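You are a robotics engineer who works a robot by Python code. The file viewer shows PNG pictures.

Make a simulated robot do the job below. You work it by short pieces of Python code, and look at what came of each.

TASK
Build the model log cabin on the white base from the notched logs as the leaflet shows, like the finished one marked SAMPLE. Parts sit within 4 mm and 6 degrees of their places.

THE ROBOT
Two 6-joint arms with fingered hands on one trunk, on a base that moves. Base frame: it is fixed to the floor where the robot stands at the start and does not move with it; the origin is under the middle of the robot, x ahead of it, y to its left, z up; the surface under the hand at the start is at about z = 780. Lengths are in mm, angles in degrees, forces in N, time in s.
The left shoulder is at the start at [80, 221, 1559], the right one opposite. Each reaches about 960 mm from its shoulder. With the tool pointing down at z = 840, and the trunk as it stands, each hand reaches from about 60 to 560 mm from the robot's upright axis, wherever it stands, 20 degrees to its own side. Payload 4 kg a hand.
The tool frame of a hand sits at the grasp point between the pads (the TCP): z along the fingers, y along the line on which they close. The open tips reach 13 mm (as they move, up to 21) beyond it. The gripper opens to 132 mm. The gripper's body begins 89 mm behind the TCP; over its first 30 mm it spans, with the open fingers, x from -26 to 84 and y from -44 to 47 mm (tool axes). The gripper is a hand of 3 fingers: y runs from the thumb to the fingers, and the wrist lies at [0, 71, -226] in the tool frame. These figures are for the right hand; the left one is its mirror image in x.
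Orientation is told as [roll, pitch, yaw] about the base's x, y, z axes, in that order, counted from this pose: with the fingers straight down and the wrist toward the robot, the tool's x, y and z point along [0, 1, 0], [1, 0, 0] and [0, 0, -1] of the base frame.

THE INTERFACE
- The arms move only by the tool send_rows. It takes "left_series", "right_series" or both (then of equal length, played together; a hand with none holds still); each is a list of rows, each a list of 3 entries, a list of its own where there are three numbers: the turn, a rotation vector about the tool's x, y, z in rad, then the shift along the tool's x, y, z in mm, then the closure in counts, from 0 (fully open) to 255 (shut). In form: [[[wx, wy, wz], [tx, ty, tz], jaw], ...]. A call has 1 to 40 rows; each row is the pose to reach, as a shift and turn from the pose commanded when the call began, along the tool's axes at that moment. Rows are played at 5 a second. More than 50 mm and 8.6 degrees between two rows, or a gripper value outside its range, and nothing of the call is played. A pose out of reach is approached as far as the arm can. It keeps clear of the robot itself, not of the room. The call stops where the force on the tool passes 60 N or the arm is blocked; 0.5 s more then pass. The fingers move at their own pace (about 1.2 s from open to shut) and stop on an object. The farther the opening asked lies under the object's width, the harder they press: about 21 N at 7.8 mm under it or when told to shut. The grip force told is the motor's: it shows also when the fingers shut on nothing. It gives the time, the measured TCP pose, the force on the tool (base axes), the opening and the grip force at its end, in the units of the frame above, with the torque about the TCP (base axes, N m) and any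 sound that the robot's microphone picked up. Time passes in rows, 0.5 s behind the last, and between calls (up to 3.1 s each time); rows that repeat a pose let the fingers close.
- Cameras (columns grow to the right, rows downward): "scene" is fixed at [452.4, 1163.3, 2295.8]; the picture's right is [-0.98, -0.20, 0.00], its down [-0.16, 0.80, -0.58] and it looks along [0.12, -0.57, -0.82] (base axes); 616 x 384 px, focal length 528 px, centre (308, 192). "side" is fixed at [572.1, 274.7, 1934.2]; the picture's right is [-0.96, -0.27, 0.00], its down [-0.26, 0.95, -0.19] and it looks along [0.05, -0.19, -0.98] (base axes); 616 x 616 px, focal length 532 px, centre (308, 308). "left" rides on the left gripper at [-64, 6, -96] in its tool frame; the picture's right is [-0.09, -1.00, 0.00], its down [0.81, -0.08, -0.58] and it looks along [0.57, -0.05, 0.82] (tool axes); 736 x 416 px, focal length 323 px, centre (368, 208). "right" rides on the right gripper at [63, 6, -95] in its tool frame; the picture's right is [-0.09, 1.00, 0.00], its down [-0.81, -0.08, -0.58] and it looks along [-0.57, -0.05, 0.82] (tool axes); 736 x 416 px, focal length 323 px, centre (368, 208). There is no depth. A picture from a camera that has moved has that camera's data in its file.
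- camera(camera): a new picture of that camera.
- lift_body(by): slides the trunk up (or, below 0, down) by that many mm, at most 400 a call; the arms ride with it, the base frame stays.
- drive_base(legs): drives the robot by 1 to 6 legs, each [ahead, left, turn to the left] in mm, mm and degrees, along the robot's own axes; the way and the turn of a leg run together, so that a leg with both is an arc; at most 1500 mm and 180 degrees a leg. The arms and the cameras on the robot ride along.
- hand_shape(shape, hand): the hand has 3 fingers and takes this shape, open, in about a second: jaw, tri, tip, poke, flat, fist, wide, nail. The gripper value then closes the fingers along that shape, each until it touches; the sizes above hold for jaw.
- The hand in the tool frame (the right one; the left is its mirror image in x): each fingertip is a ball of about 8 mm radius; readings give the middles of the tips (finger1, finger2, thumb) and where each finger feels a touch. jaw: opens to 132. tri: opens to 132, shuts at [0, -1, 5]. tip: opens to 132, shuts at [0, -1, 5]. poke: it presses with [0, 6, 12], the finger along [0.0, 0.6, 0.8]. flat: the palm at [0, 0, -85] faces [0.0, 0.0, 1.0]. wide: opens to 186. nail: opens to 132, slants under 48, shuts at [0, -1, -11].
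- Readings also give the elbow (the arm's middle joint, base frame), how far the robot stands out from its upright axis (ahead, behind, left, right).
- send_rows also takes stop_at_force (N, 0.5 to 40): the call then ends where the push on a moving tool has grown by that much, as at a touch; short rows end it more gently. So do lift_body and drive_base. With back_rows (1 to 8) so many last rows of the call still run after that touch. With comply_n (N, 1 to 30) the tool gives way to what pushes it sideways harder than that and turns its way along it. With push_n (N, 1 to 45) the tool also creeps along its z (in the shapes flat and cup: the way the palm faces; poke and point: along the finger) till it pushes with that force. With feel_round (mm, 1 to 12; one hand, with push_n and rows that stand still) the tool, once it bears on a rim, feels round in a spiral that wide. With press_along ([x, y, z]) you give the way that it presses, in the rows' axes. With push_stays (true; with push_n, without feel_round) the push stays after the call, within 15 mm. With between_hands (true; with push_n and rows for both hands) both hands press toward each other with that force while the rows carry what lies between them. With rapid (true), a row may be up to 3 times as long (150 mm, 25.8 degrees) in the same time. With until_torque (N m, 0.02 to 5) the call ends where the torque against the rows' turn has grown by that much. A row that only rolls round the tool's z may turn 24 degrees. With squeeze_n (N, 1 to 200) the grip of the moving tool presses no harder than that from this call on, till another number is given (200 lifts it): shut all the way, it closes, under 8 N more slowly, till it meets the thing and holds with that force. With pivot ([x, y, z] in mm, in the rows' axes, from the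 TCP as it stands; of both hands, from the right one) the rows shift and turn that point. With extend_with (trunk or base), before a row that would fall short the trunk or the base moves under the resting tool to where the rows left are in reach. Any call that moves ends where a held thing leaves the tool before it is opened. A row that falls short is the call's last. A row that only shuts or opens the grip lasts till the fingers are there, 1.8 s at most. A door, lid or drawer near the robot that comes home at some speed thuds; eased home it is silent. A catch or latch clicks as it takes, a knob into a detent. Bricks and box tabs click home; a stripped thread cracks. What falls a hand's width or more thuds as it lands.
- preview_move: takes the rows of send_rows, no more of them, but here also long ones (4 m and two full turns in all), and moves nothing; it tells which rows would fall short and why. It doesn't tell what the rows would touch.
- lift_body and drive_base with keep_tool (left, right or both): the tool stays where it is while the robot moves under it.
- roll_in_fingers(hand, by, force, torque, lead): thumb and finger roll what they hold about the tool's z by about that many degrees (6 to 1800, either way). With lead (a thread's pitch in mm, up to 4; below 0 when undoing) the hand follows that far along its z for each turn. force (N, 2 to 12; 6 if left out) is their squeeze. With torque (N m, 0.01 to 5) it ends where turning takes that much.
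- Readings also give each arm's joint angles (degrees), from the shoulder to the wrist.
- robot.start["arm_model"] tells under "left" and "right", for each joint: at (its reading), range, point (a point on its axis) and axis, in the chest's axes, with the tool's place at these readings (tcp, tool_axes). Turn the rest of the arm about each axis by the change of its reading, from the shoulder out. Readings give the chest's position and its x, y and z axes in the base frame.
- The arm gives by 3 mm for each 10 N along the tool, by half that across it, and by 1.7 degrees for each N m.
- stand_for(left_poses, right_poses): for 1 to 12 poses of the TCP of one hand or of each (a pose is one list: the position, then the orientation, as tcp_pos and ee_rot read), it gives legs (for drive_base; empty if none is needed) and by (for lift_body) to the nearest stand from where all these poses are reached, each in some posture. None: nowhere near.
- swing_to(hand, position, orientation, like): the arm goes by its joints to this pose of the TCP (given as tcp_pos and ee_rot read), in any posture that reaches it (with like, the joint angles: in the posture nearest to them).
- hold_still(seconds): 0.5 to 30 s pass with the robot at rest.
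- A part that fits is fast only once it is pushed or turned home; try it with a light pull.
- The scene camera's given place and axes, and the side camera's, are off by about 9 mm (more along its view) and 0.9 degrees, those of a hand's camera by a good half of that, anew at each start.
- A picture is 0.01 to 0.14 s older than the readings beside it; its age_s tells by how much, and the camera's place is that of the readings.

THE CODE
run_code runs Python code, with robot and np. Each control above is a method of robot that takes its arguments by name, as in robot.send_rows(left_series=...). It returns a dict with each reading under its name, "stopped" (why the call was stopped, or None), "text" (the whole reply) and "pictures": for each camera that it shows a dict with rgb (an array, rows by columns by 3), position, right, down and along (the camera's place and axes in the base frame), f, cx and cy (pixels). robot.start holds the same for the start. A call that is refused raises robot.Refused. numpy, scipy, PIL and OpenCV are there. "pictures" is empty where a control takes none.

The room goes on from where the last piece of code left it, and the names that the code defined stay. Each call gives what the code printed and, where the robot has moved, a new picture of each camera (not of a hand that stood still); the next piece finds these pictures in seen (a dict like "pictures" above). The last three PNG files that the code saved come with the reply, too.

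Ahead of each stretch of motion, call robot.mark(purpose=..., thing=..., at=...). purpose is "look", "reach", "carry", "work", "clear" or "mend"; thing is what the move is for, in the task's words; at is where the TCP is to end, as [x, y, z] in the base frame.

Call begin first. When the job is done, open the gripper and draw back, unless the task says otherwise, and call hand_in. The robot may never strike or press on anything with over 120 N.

Request:
begin()

```text
The code runs in /workdir/runs/start0.
time_s: 0.0
left_tcp_pos: [600.1, 221.4, 942.3]
left_ee_rot: [0.0, 0.0, 0.0]
left_wrist_force: [0.2, 0.2, -0.1]
left_ft_torque: [0.0, 0.02, 0.0]
left_grip_width: 131.8
left_gripper_force: 0.0
left_shape: jaw
left_fingertips: [[-11.6, 73.1, 5.4], [12.0, 74.0, 5.6], [-0.2, -75.6, 4.2]]
left_joint angles: [0.0, 38.7, 0.0, 37.4, 0.0, -115.9, 0.0]
left_elbow: [345.0, 225.5, 1290.3]
right_tcp_pos: [601.1, -220.8, 942.8]
right_ee_rot: [0.0, 0.1, -0.1]
right_wrist_force: [-1.5, 0.1, 0.4]
right_ft_torque: [0.01, 0.0, -0.02]
right_grip_width: 132.0
right_gripper_force: 0.1
right_shape: jaw
right_fingertips: [[11.5, 74.5, 4.5], [-11.9, 73.9, 4.6], [-0.4, -74.8, 4.6]]
right_joint angles: [0.0, 38.8, 0.0, 37.1, 0.0, -115.8, 0.0]
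right_elbow: [345.0, -222.8, 1290.3]
trunk travel left (down, up): [-811.0, 29.0]
robot x, y, heading: [2.1, -1.2, 0.3]
stands out: [726.0, 290.0, 293.0, 293.0]
chest position: [5.4, -0.5, 1557.3]
chest axes: [[1.0, 0.0, -0.0036], [0.0, 1.0, 0.0], [0.0036, 0.0, 1.0]]
at 0 s; pictures: scene, right, left, side
```

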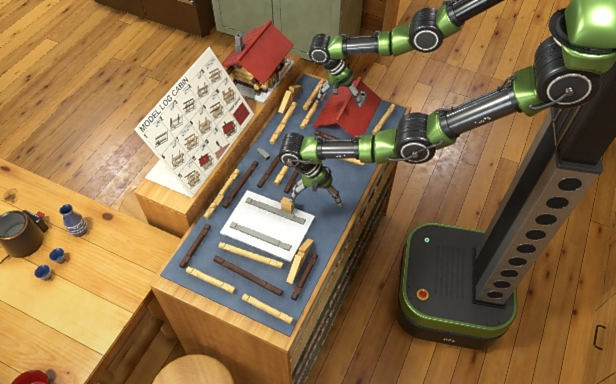

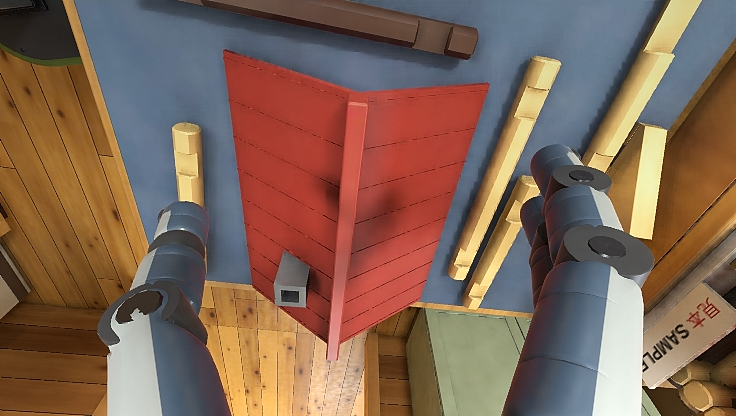

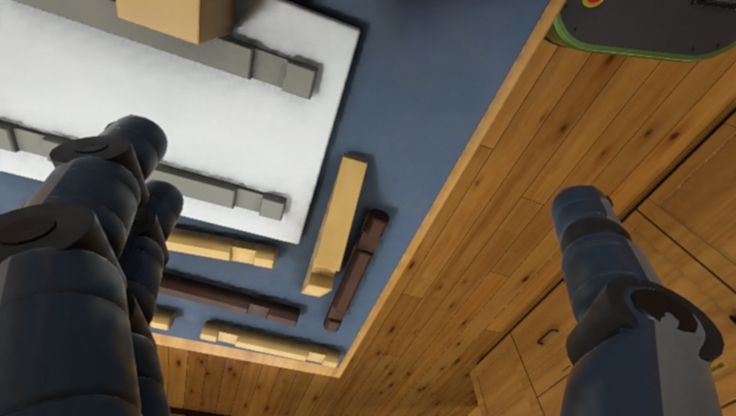

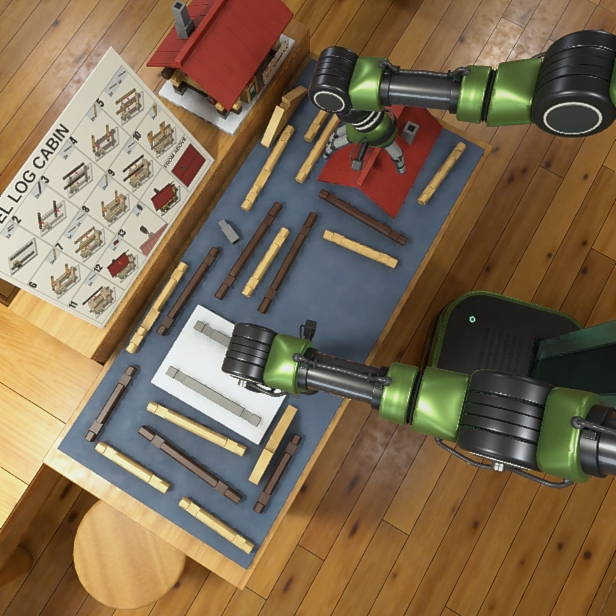

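```python
from PIL import Image
import numpy as np, cv2
S=robot.start
print(S.keys())
P=S['pictures']
for k,v in P.items():
    print(k,{a:(np.round(b,4).tolist() if a!='rgb' else b.shape) for a,b in v.items()})
    Image.fromarray(v['rgb']).save(f'start_{k}.png')
def crop(img,box,s,name):
    im=Image.fromarray(img).crop(box); im=im.resize((int(im.width*s),int(im.height*s)),Image.BICUBIC); im.save(name)
crop(P['side']['rgb'],(0,40,220,330),5,'a.png')
crop(P['scene']['rgb'],(125,10,305,200),6,'b.png')
print(S['arm_model'])
import os; print(os.getcwd())
```

```text
dict_keys(['stopped', 'text', 'time_s', 'left_tcp_pos', 'left_ee_rot', 'left_wrist_force', 'left_ft_torque', 'left_grip_width', 'left_gripper_force', 'left_shape', 'left_fingertips', 'left_joint angles', 'left_elbow', 'right_tcp_pos', 'right_ee_rot', 'right_wrist_force', 'right_ft_torque', 'right_grip_width', 'right_gripper_force', 'right_shape', 'right_fingertips', 'right_joint angles', 'right_elbow', 'trunk travel left (down, up)', 'robot x, y, heading', 'stands out', 'chest position', 'chest axes', 'pictures', 'arm_model'])
scene {'position': [452.4, 1163.3, 2295.8], 'right': [-0.98, -0.1989, 0.0], 'down': [-0.1624, 0.7998, -0.5779], 'along': [0.115, -0.5664, -0.8161], 'f': 527.5, 'cx': 308.0, 'cy': 192.0, 'age_s': 0.064, 'rgb': (384, 616, 3)}
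right {'position': [606.2, -157.9, 1037.5], 'right': [0.9957, -0.0926, -0.0017], 'down': [-0.0748, -0.815, 0.5746], 'along': [-0.0546, -0.572, -0.8185], 'f': 323.2, 'cx': 368.0, 'cy': 208.0, 'age_s': 0.041, 'rgb': (416, 736, 3)}
left {'position': [604.6, 157.5, 1038.6], 'right': [-0.9956, -0.0938, 0.0006], 'down': [-0.0764, 0.8145, 0.575], 'along': [-0.0545, 0.5724, -0.8182], 'f': 323.2, 'cx': 368.0, 'cy': 208.0, 'age_s': 0.046, 'rgb': (416, 736, 3)}
side {'position': [572.1, 274.7, 1934.2], 'right': [-0.9633, -0.2686, 0.0], 'down': [-0.2636, 0.9453, -0.1923], 'along': [0.0517, -0.1853, -0.9813], 'f': 532.5, 'cx': 308.0, 'cy': 308.0, 'age_s': 0.095, 'rgb': (616, 616, 3)}
{'left': {'at': [0.01, 38.68, 0.0, 37.43, 0.02, -115.94, 0.04], 'range': [[-107.0, 107.0], [-66.0, 124.0], [0.0, 0.0], [2.0, 147.0], [-164.0, 164.0], [-115.0, 115.0], [-172.0, 172.0]], 'point': [[74.0, 220.8, 104.0], [74.4, 220.8, 0.4], [145.0, 220.8, -87.2], [339.4, 220.9, -267.7], [436.7, 220.9, -330.4], [662.7, 220.9, -385.4], [618.0, 220.9, -439.4]], 'axis': [[-0.0036, 0.0, 1.0], [0.0001, -1.0, 0.0], [0.0, 0.0, 0.0], [0.0001, -1.0, 0.0], [-0.9716, -0.0001, 0.2366], [0.0002, -1.0, 0.0003], [0.6378, 0.0004, 0.7702]], 'slides': [False, False, False, False, False, False, False], 'tcp': [593.5, 220.9, -611.5], 'tool_axes': [[-0.0007, 1.0, 0.0001], [1.0, 0.0007, 0.0065], [0.0065, 0.0001, -1.0]]}, 'right': {'at': [0.0, 38.83, 0.0, 37.13, 0.0, -115.83, 0.0], 'range': [[-107.0, 107.0], [-66.0, 124.0], [0.0, 0.0], [2.0, 147.0], [-164.0, 164.0], [-115.0, 115.0], [-172.0, 172.0]], 'point': [[74.0, -220.8, 104.0], [74.4, -220.8, 0.4], [145.3, -220.8, -87.0], [340.0, -220.8, -267.0], [437.2, -220.8, -330.0], [663.0, -220.9, -385.6], [618.4, -220.9, -439.5]], 'axis': [[0.0036, 0.0, -1.0], [-0.0001, -1.0, 0.0], [0.0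, 0.0, 0.0], [-0.0001, -1.0, 0.0], [0.971, 0.0, -0.2392], [0.0, -1.0, 0.0], [-0.6383, 0.0, -0.7698]], 'slides': [False, False, False, False, False, False, False], 'tcp': [593.7, -220.9, -611.7], 'tool_axes': [[0.0, 1.0, 0.0], [1.0, 0.0, 0.0059], [0.0059, 0.0, -1.0]]}}
/workdir/runs/start0
at 0 s; pictures: start_side.png, a.png, b.png
```

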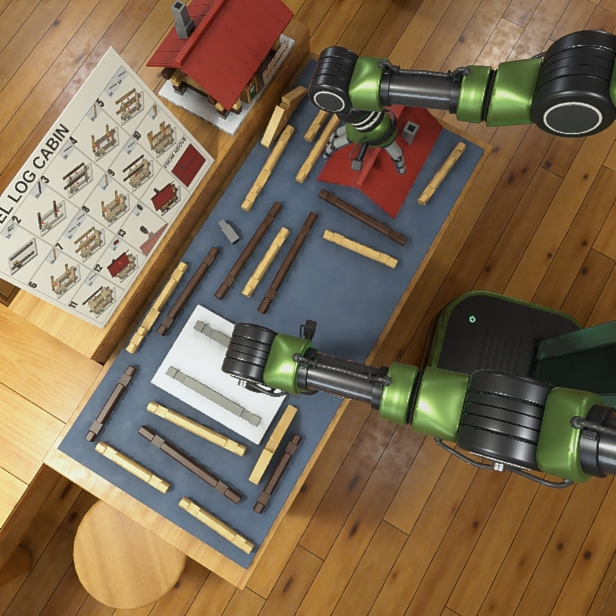

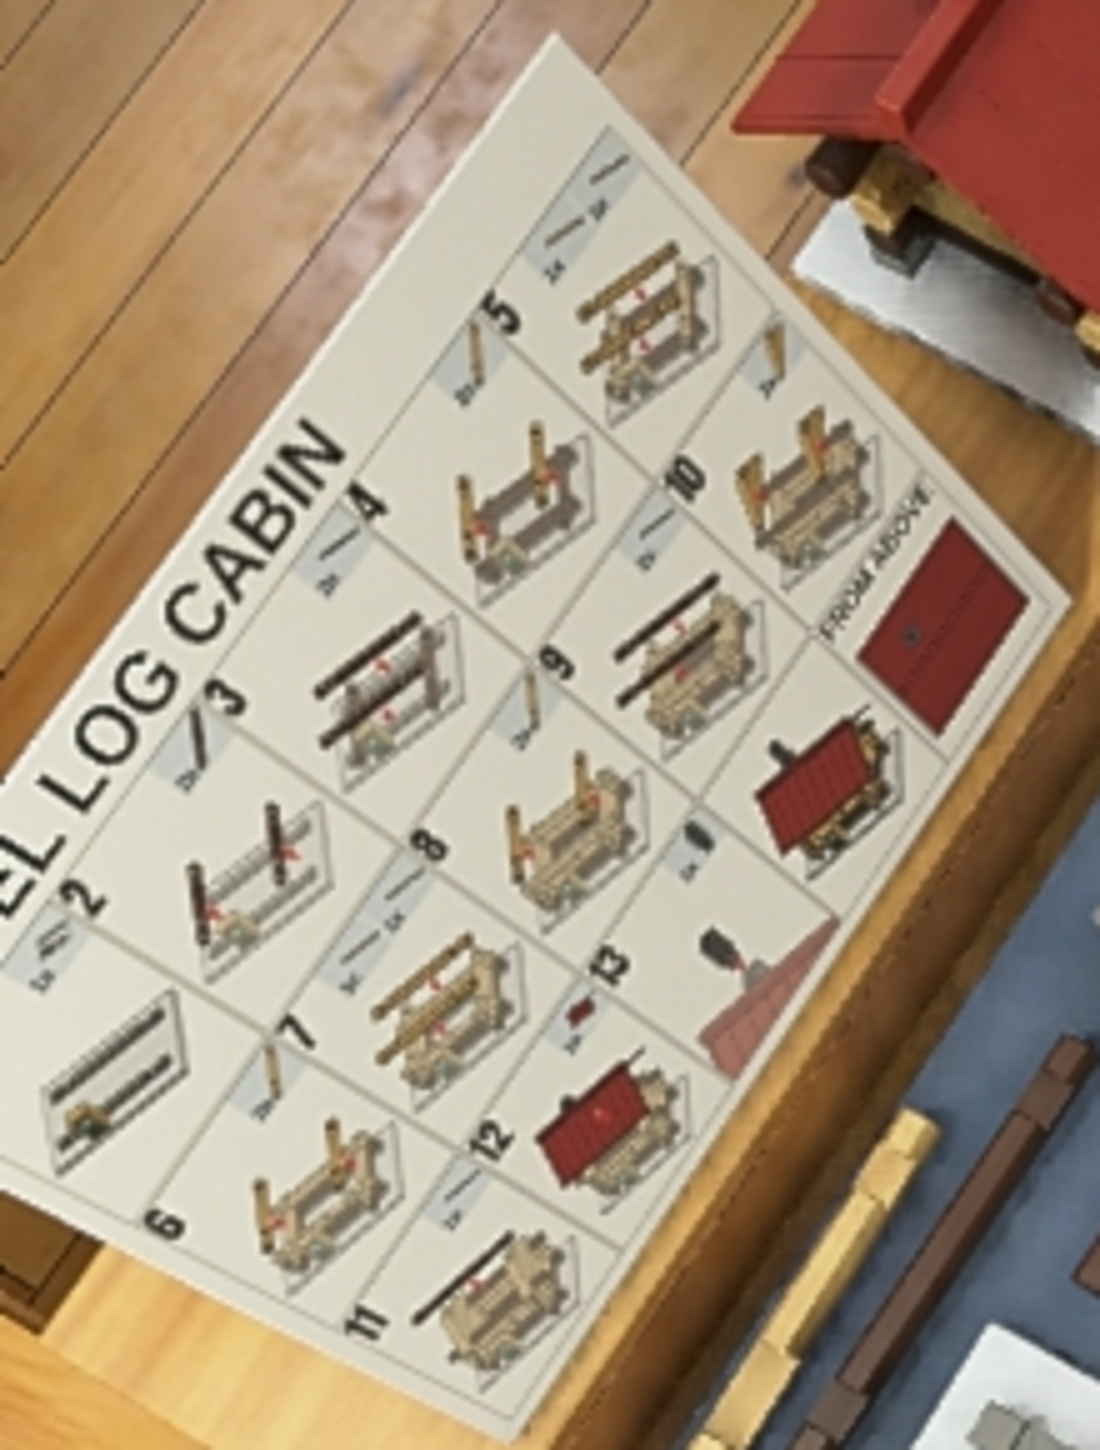

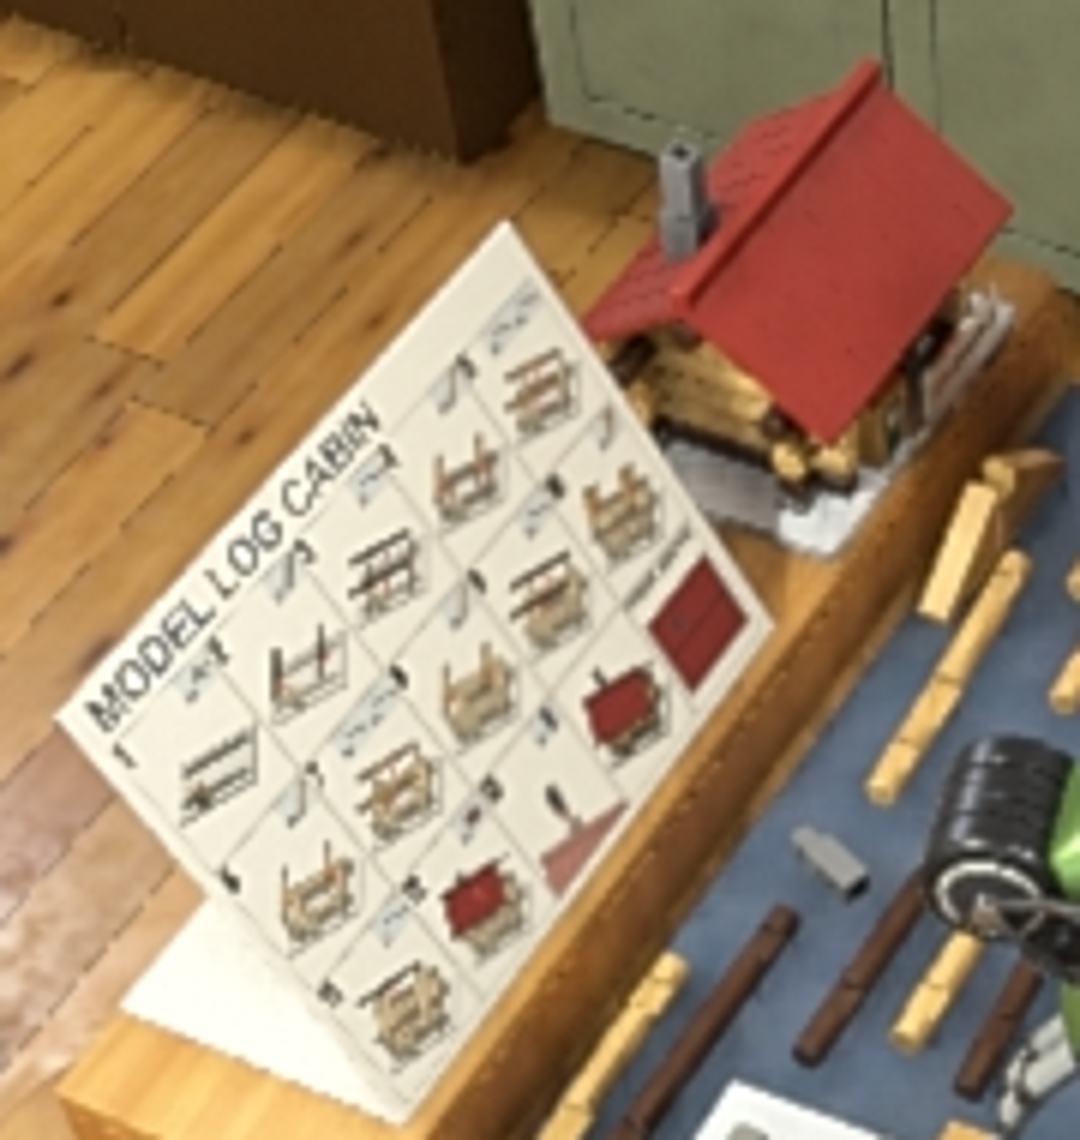

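```python
def avg(cam,n=6):
    ims=[];
    for i in range(n):
        r=robot.camera(camera=cam); p=r['pictures'][cam]; ims.append(p['rgb'].astype(float))
    p=dict(p); p['rgb']=np.clip(np.mean(ims,0),0,255).astype(np.uint8); p['sd']=np.std(ims,0).mean()
    return p
side0=avg('side'); scene0=avg('scene'); print(side0['sd'],scene0['sd'])
# leaflet corners in side
TR=(555/5,35/5+40); BR=(1070/5,603/5+40); BL=(517/5,1440/5+40)
# from scene
sc=lambda x,y:(125+x/6,10+y/6)
scq=np.float32([sc(55,715),sc(505,222),sc(775,628),sc(405,1122)])
def ray(p,u,v):
    d=np.array(p['along'])+np.array(p['right'])*(u-p['cx'])/p['f']+np.array(p['down'])*(v-p['cy'])/p['f']
    return np.array(p['position'],float),d/np.linalg.norm(d)
def tri(obs):
    A=np.zeros((3,3));b=np.zeros(3)
    for p,(u,v) in obs:
        o,d=ray(p,u,v);M=np.eye(3)-np.outer(d,d);A+=M;b+=M@o
    return np.linalg.solve(A,b)
def proj(p,X):
    X=np.asarray(X,float)-np.array(p['position']);z=X@np.array(p['along'])
    return np.stack([p['cx']+p['f']*(X@np.array(p['right']))/z,p['cy']+p['f']*(X@np.array(p['down']))/z],-1)
def onz(p,u,v,z):
    o,d=ray(p,u,v);return o+d*(z-o[2])/d[2]
tr=tri([(side0,TR),(scene0,scq[1])]);br=tri([(side0,BR),(scene0,scq[2])]);bl=tri([(side0,BL),(scene0,scq[3])])
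tl=tr+bl-br
print(tl,tr,br,bl,np.linalg.norm(br-bl),np.linalg.norm(tr-br))
sq=np.float32([proj(side0,tl),TR,BR,BL])
W,H=1600,1150
dst=np.float32([[0,0],[W,0],[W,H],[0,H]])
Image.fromarray(cv2.warpPerspective(side0['rgb'],cv2.getPerspectiveTransform(sq,dst),(W,H),flags=cv2.INTER_LANCZOS4)).save('a.png')
crop(side0['rgb'],(40,290,340,590),4,'b.png')
crop(side0['rgb'],(190,40,490,340),4,'c.png')
```

```text
0.6632983713119791 0.6637091531937416
[1218.24278413  167.98824941 1063.25109393] [1119.03396865 -286.48498476 1025.60233306] [ 951.24523654 -233.71064954  754.35733058] [1050.45405202  220.76258462  792.00609145] 466.6966239791554 323.2832201811148
at 0 s; pictures: a.png, b.png, c.png
```

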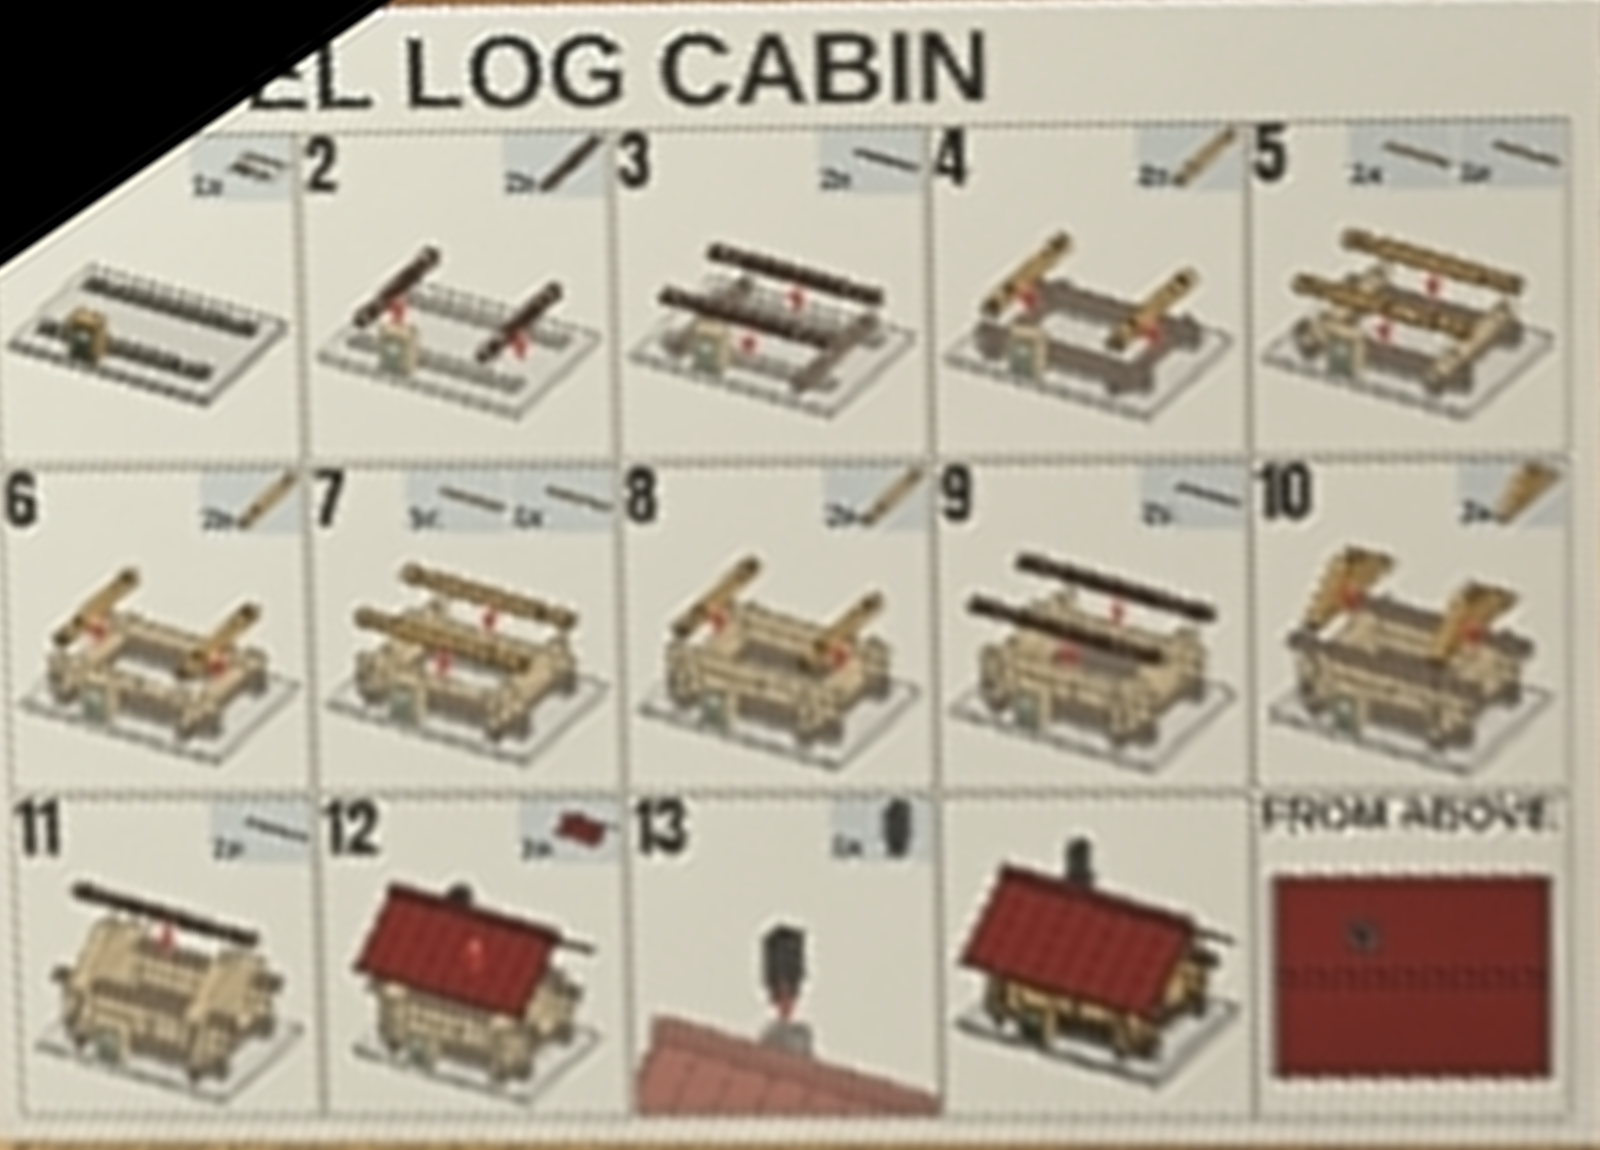

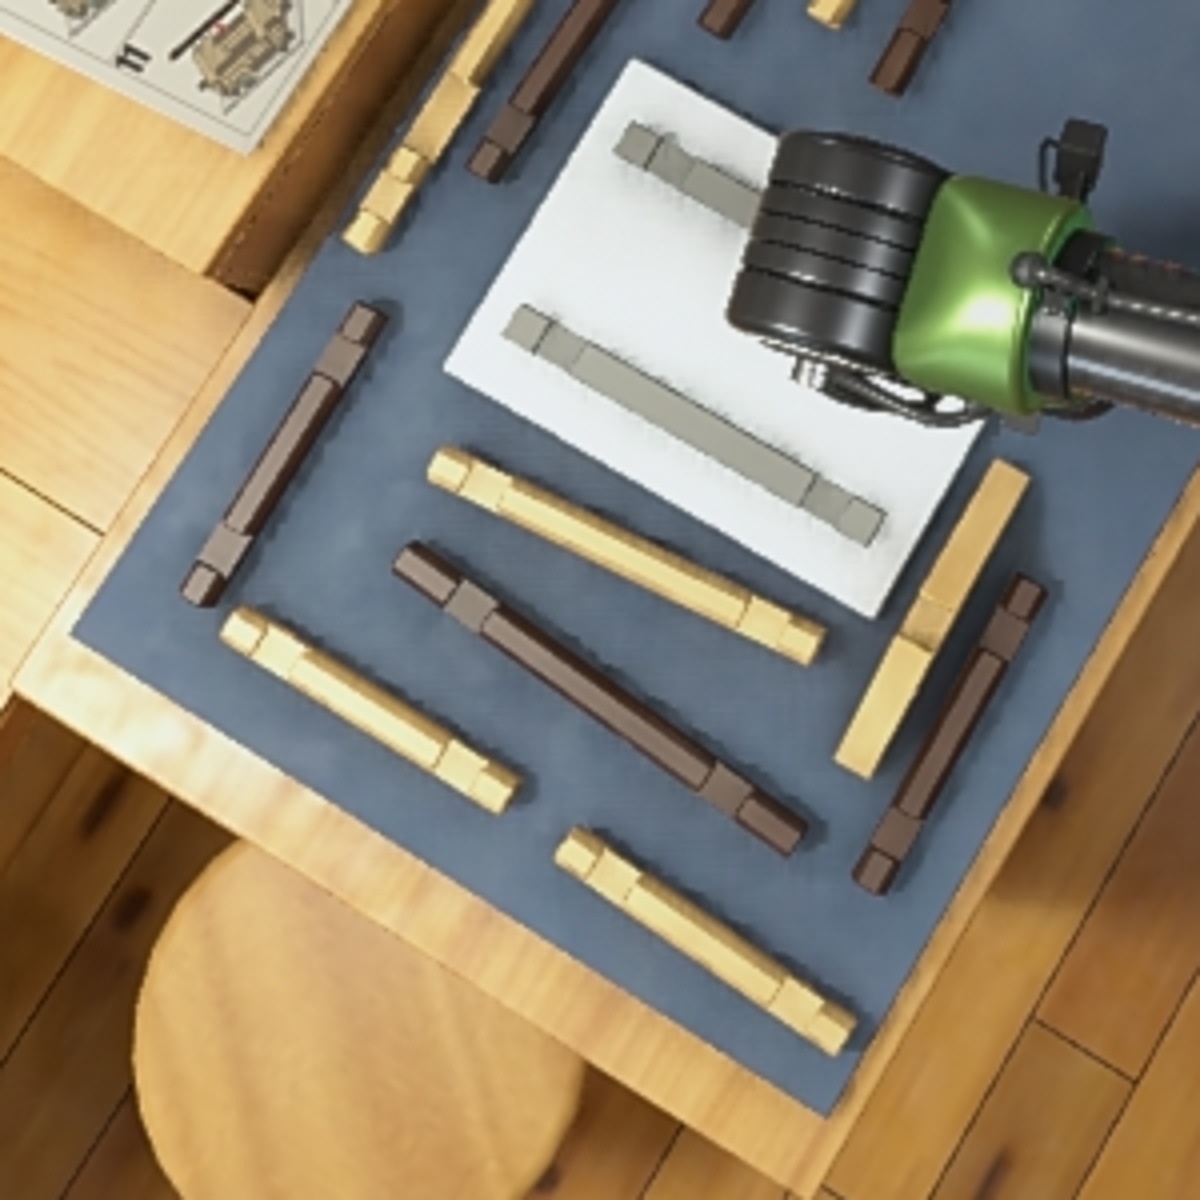

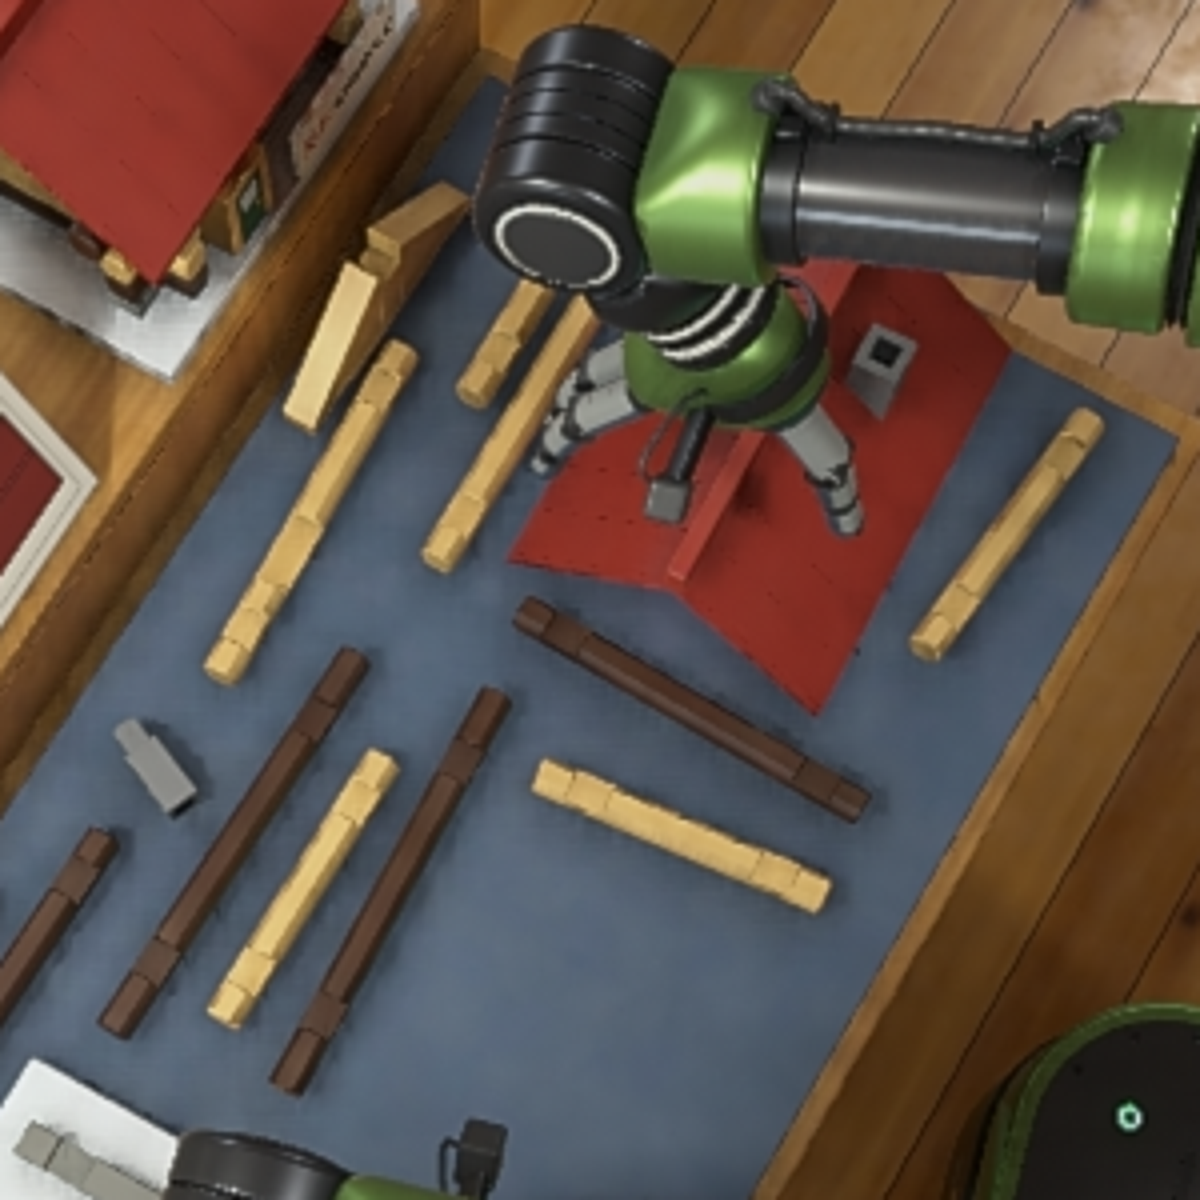

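```python
left0=avg('left');right0=avg('right')
crop(left0['rgb'],(0,0,460,400),3.4,'a.png')
crop(right0['rgb'],(300,0,736,416),3.2,'b.png')
def ortho(p,x0,x1,y0,y1,z,s):
    # picture: up=+x, left=+y
    ys=np.arange(y1,y0,-1/s);xs=np.arange(x1,x0,-1/s)
    Y,X=np.meshgrid(ys,xs);uv=proj(p,np.stack([X,Y,np.full_like(X,z)],-1)).astype(np.float32)
    return cv2.remap(p['rgb'],uv[...,0]-0.5,uv[...,1]-0.5,cv2.INTER_CUBIC)
def grid(im,x0,x1,y0,y1,s,step=100):
    im=im.copy()
    for x in range(int(np.ceil(x0/step)*step),int(x1),step):
        r=int((x1-x)*s);cv2.line(im,(0,r),(im.shape[1],r),(0,255,0),1);cv2.putText(im,str(x),(2,r-2),0,0.5,(0,255,255),1)
    for y in range(int(np.ceil(y0/step)*step),int(y1),step):
        c=int((y1-y)*s);cv2.line(im,(c,0),(c,im.shape[0]),(0,255,0),1);cv2.putText(im,str(y),(c+2,12),0,0.5,(0,255,255),1)
    return im
Image.fromarray(grid(ortho(side0,250,1200,-600,750,795,1.3),250,1200,-600,750,1.3)).save('c.png')
```

```text
at 0 s; pictures: a.png, b.png, c.png
```

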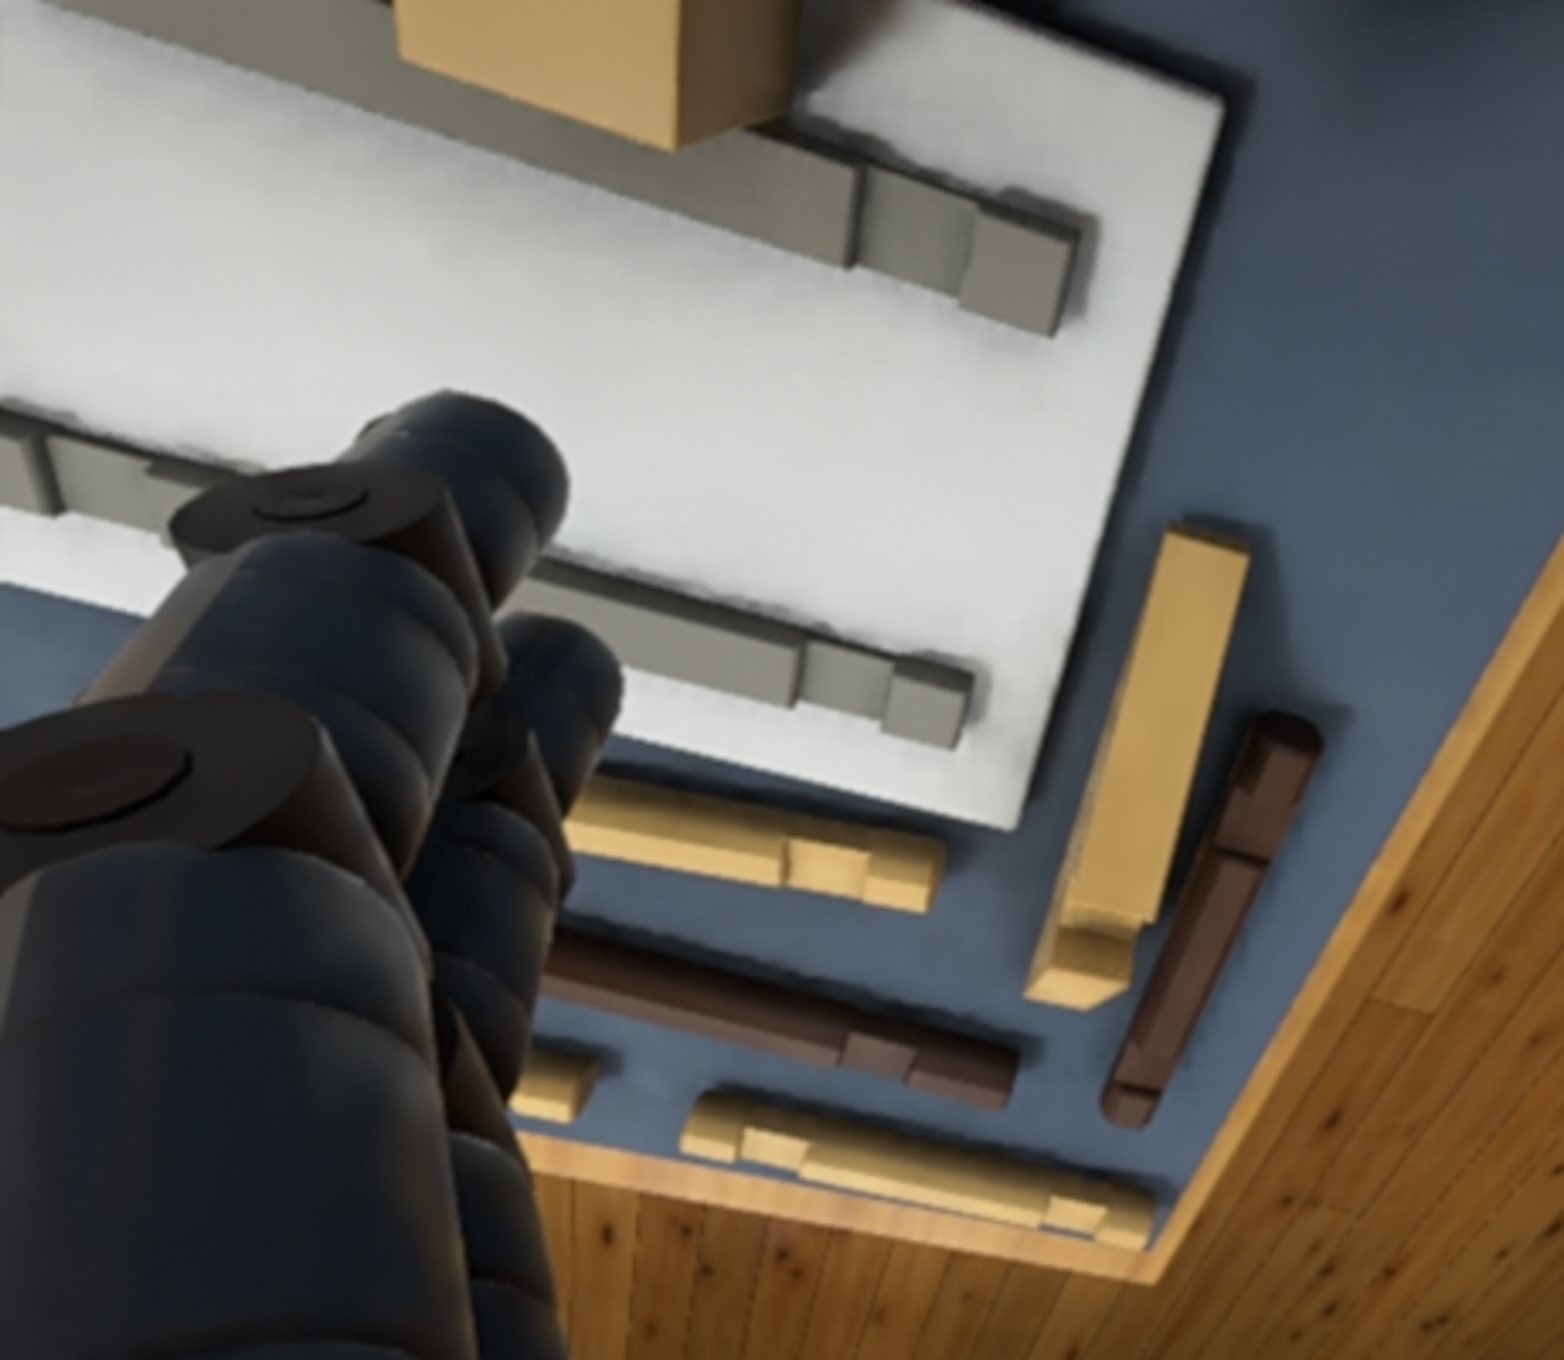

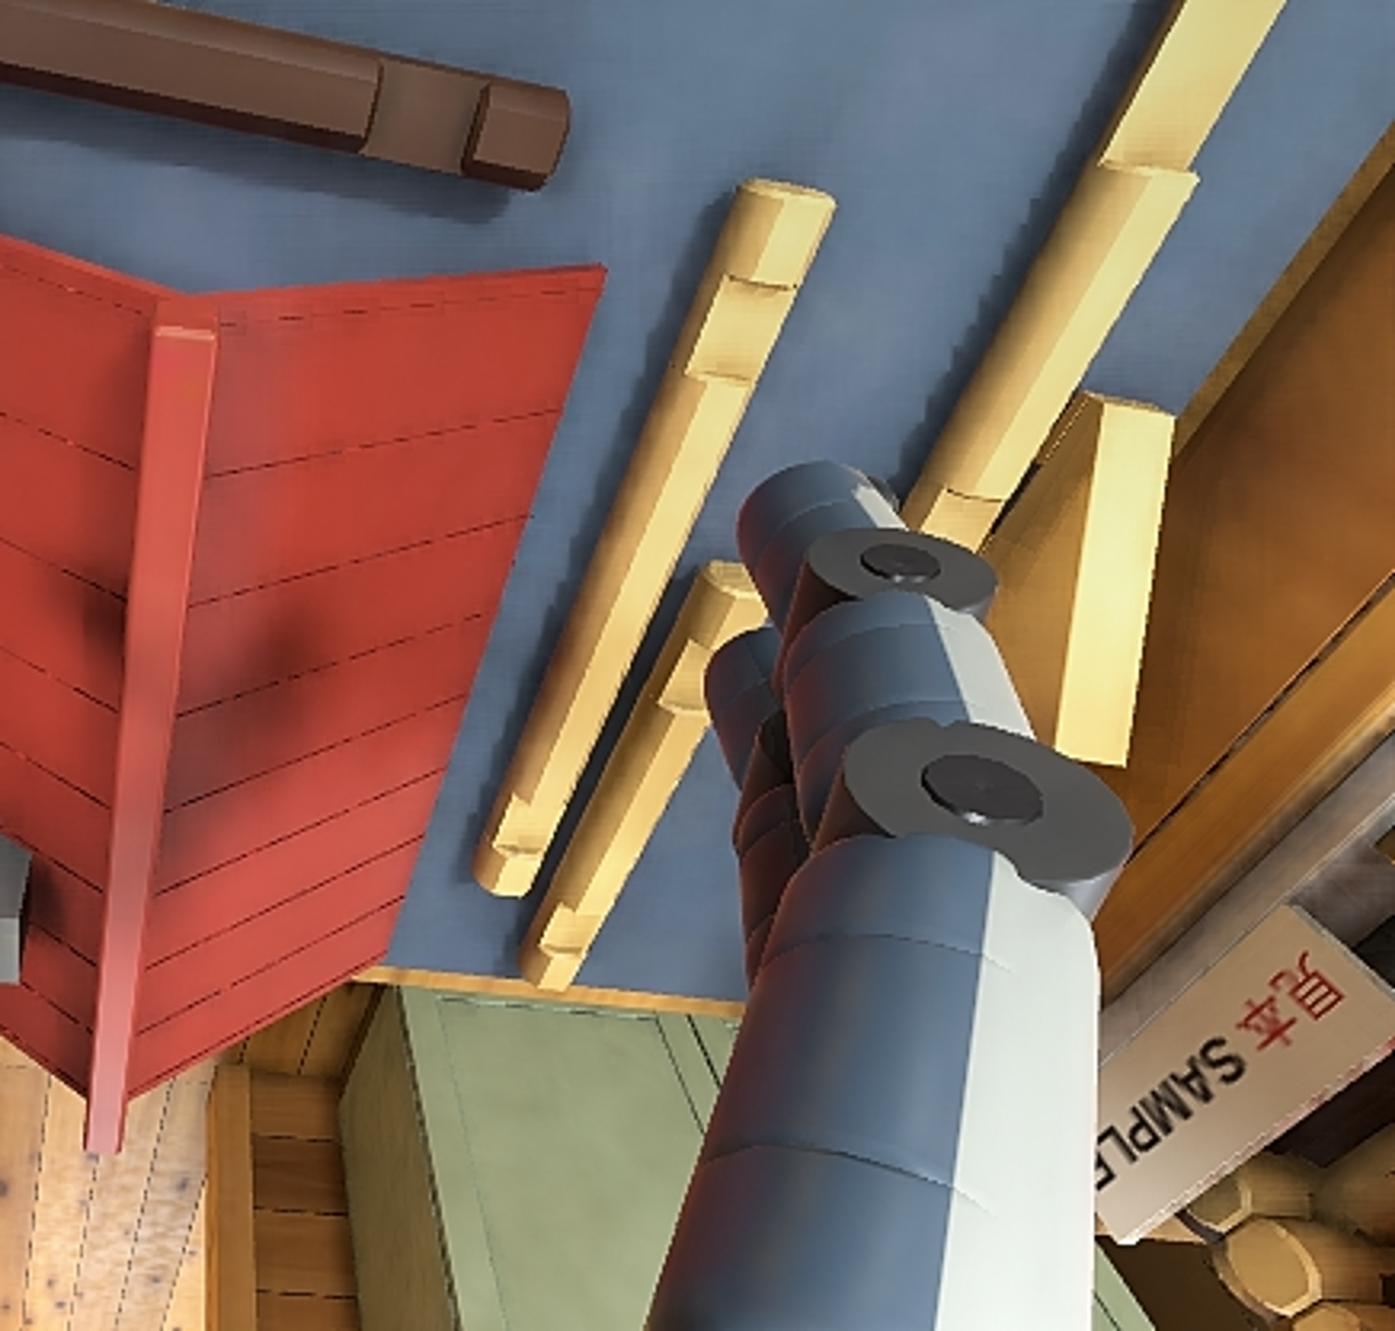

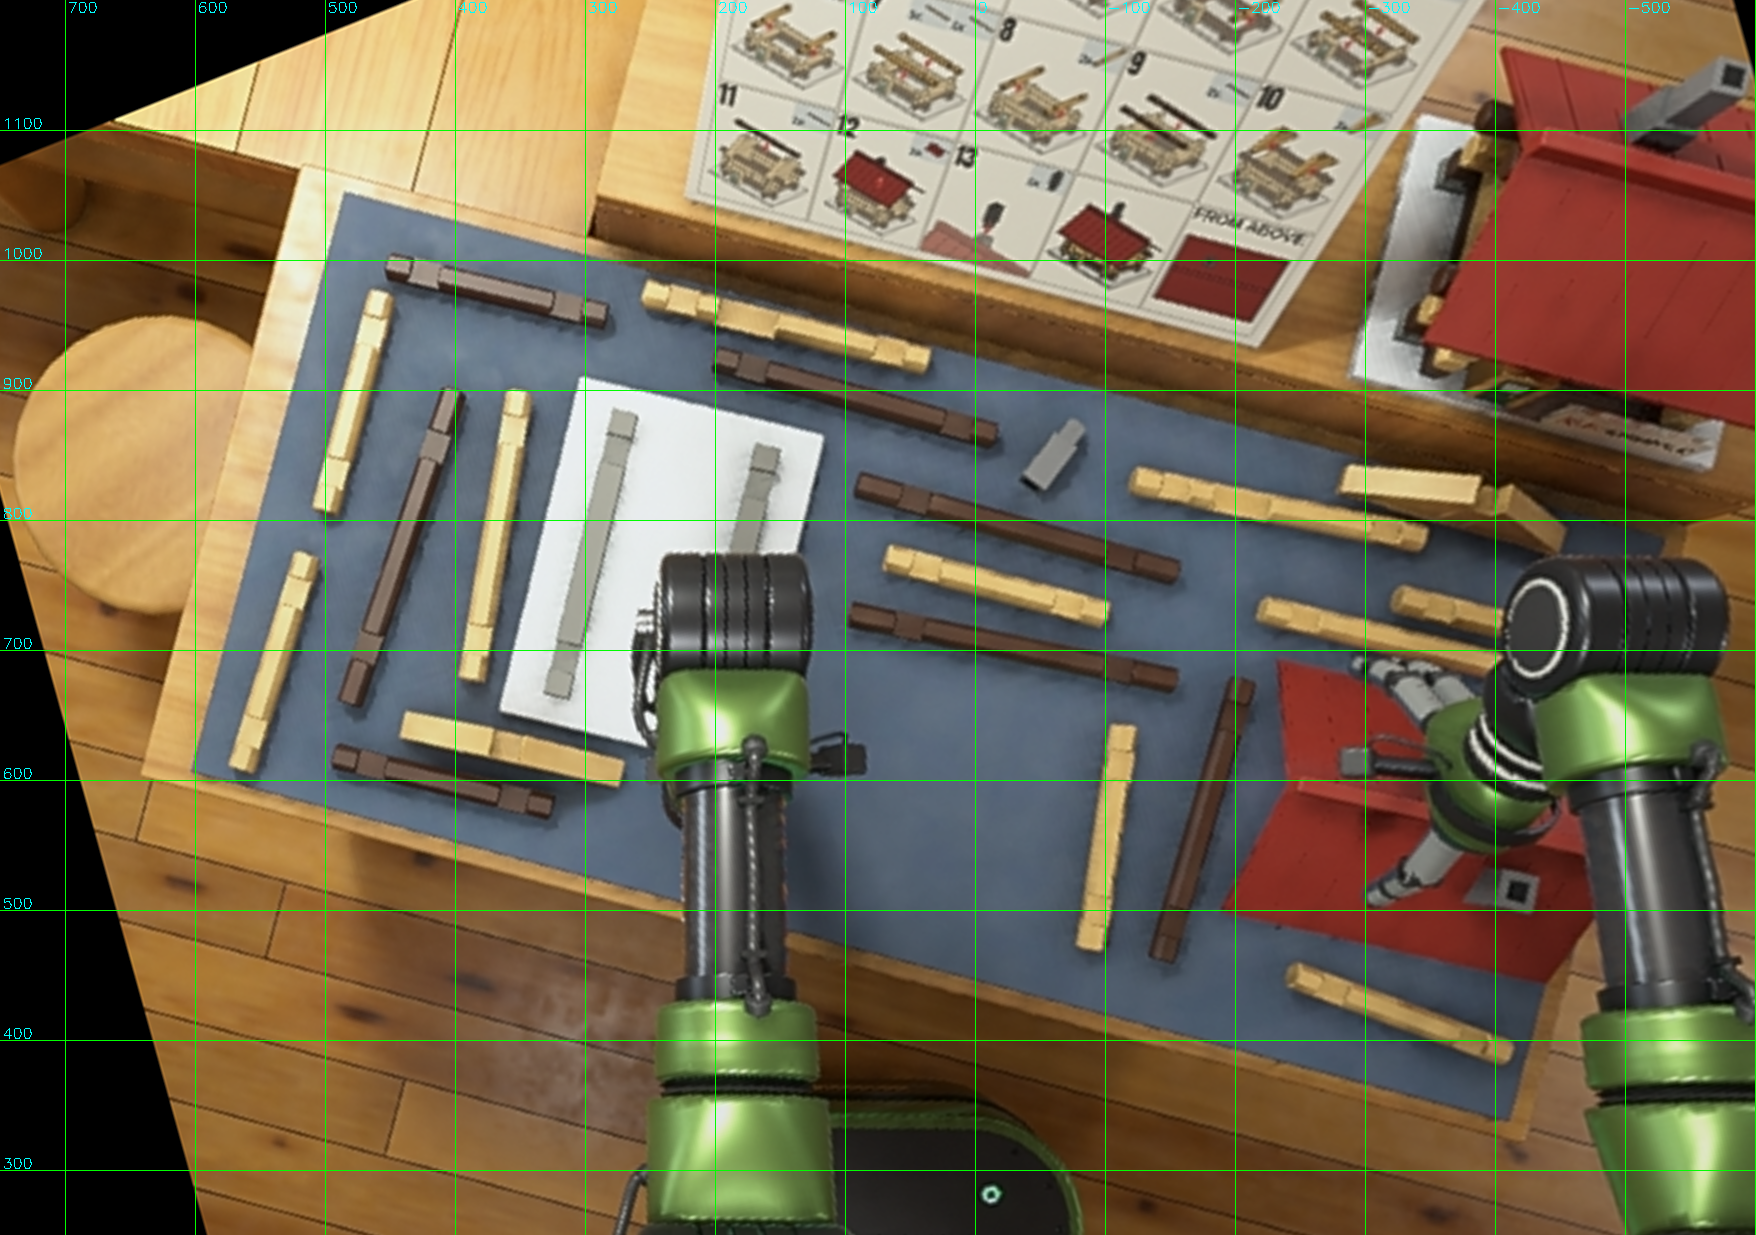

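```python
import time,os; print(os.cpu_count())
crop(scene0['rgb'],(150,160,350,350),7,'a.png')
crop(scene0['rgb'],(220,10,420,200),7,'b.png')
crop(right0['rgb'],(0,0,420,416),3.2,'c.png')
```

```text
2
at 0 s; pictures: a.png, b.png, c.png
```

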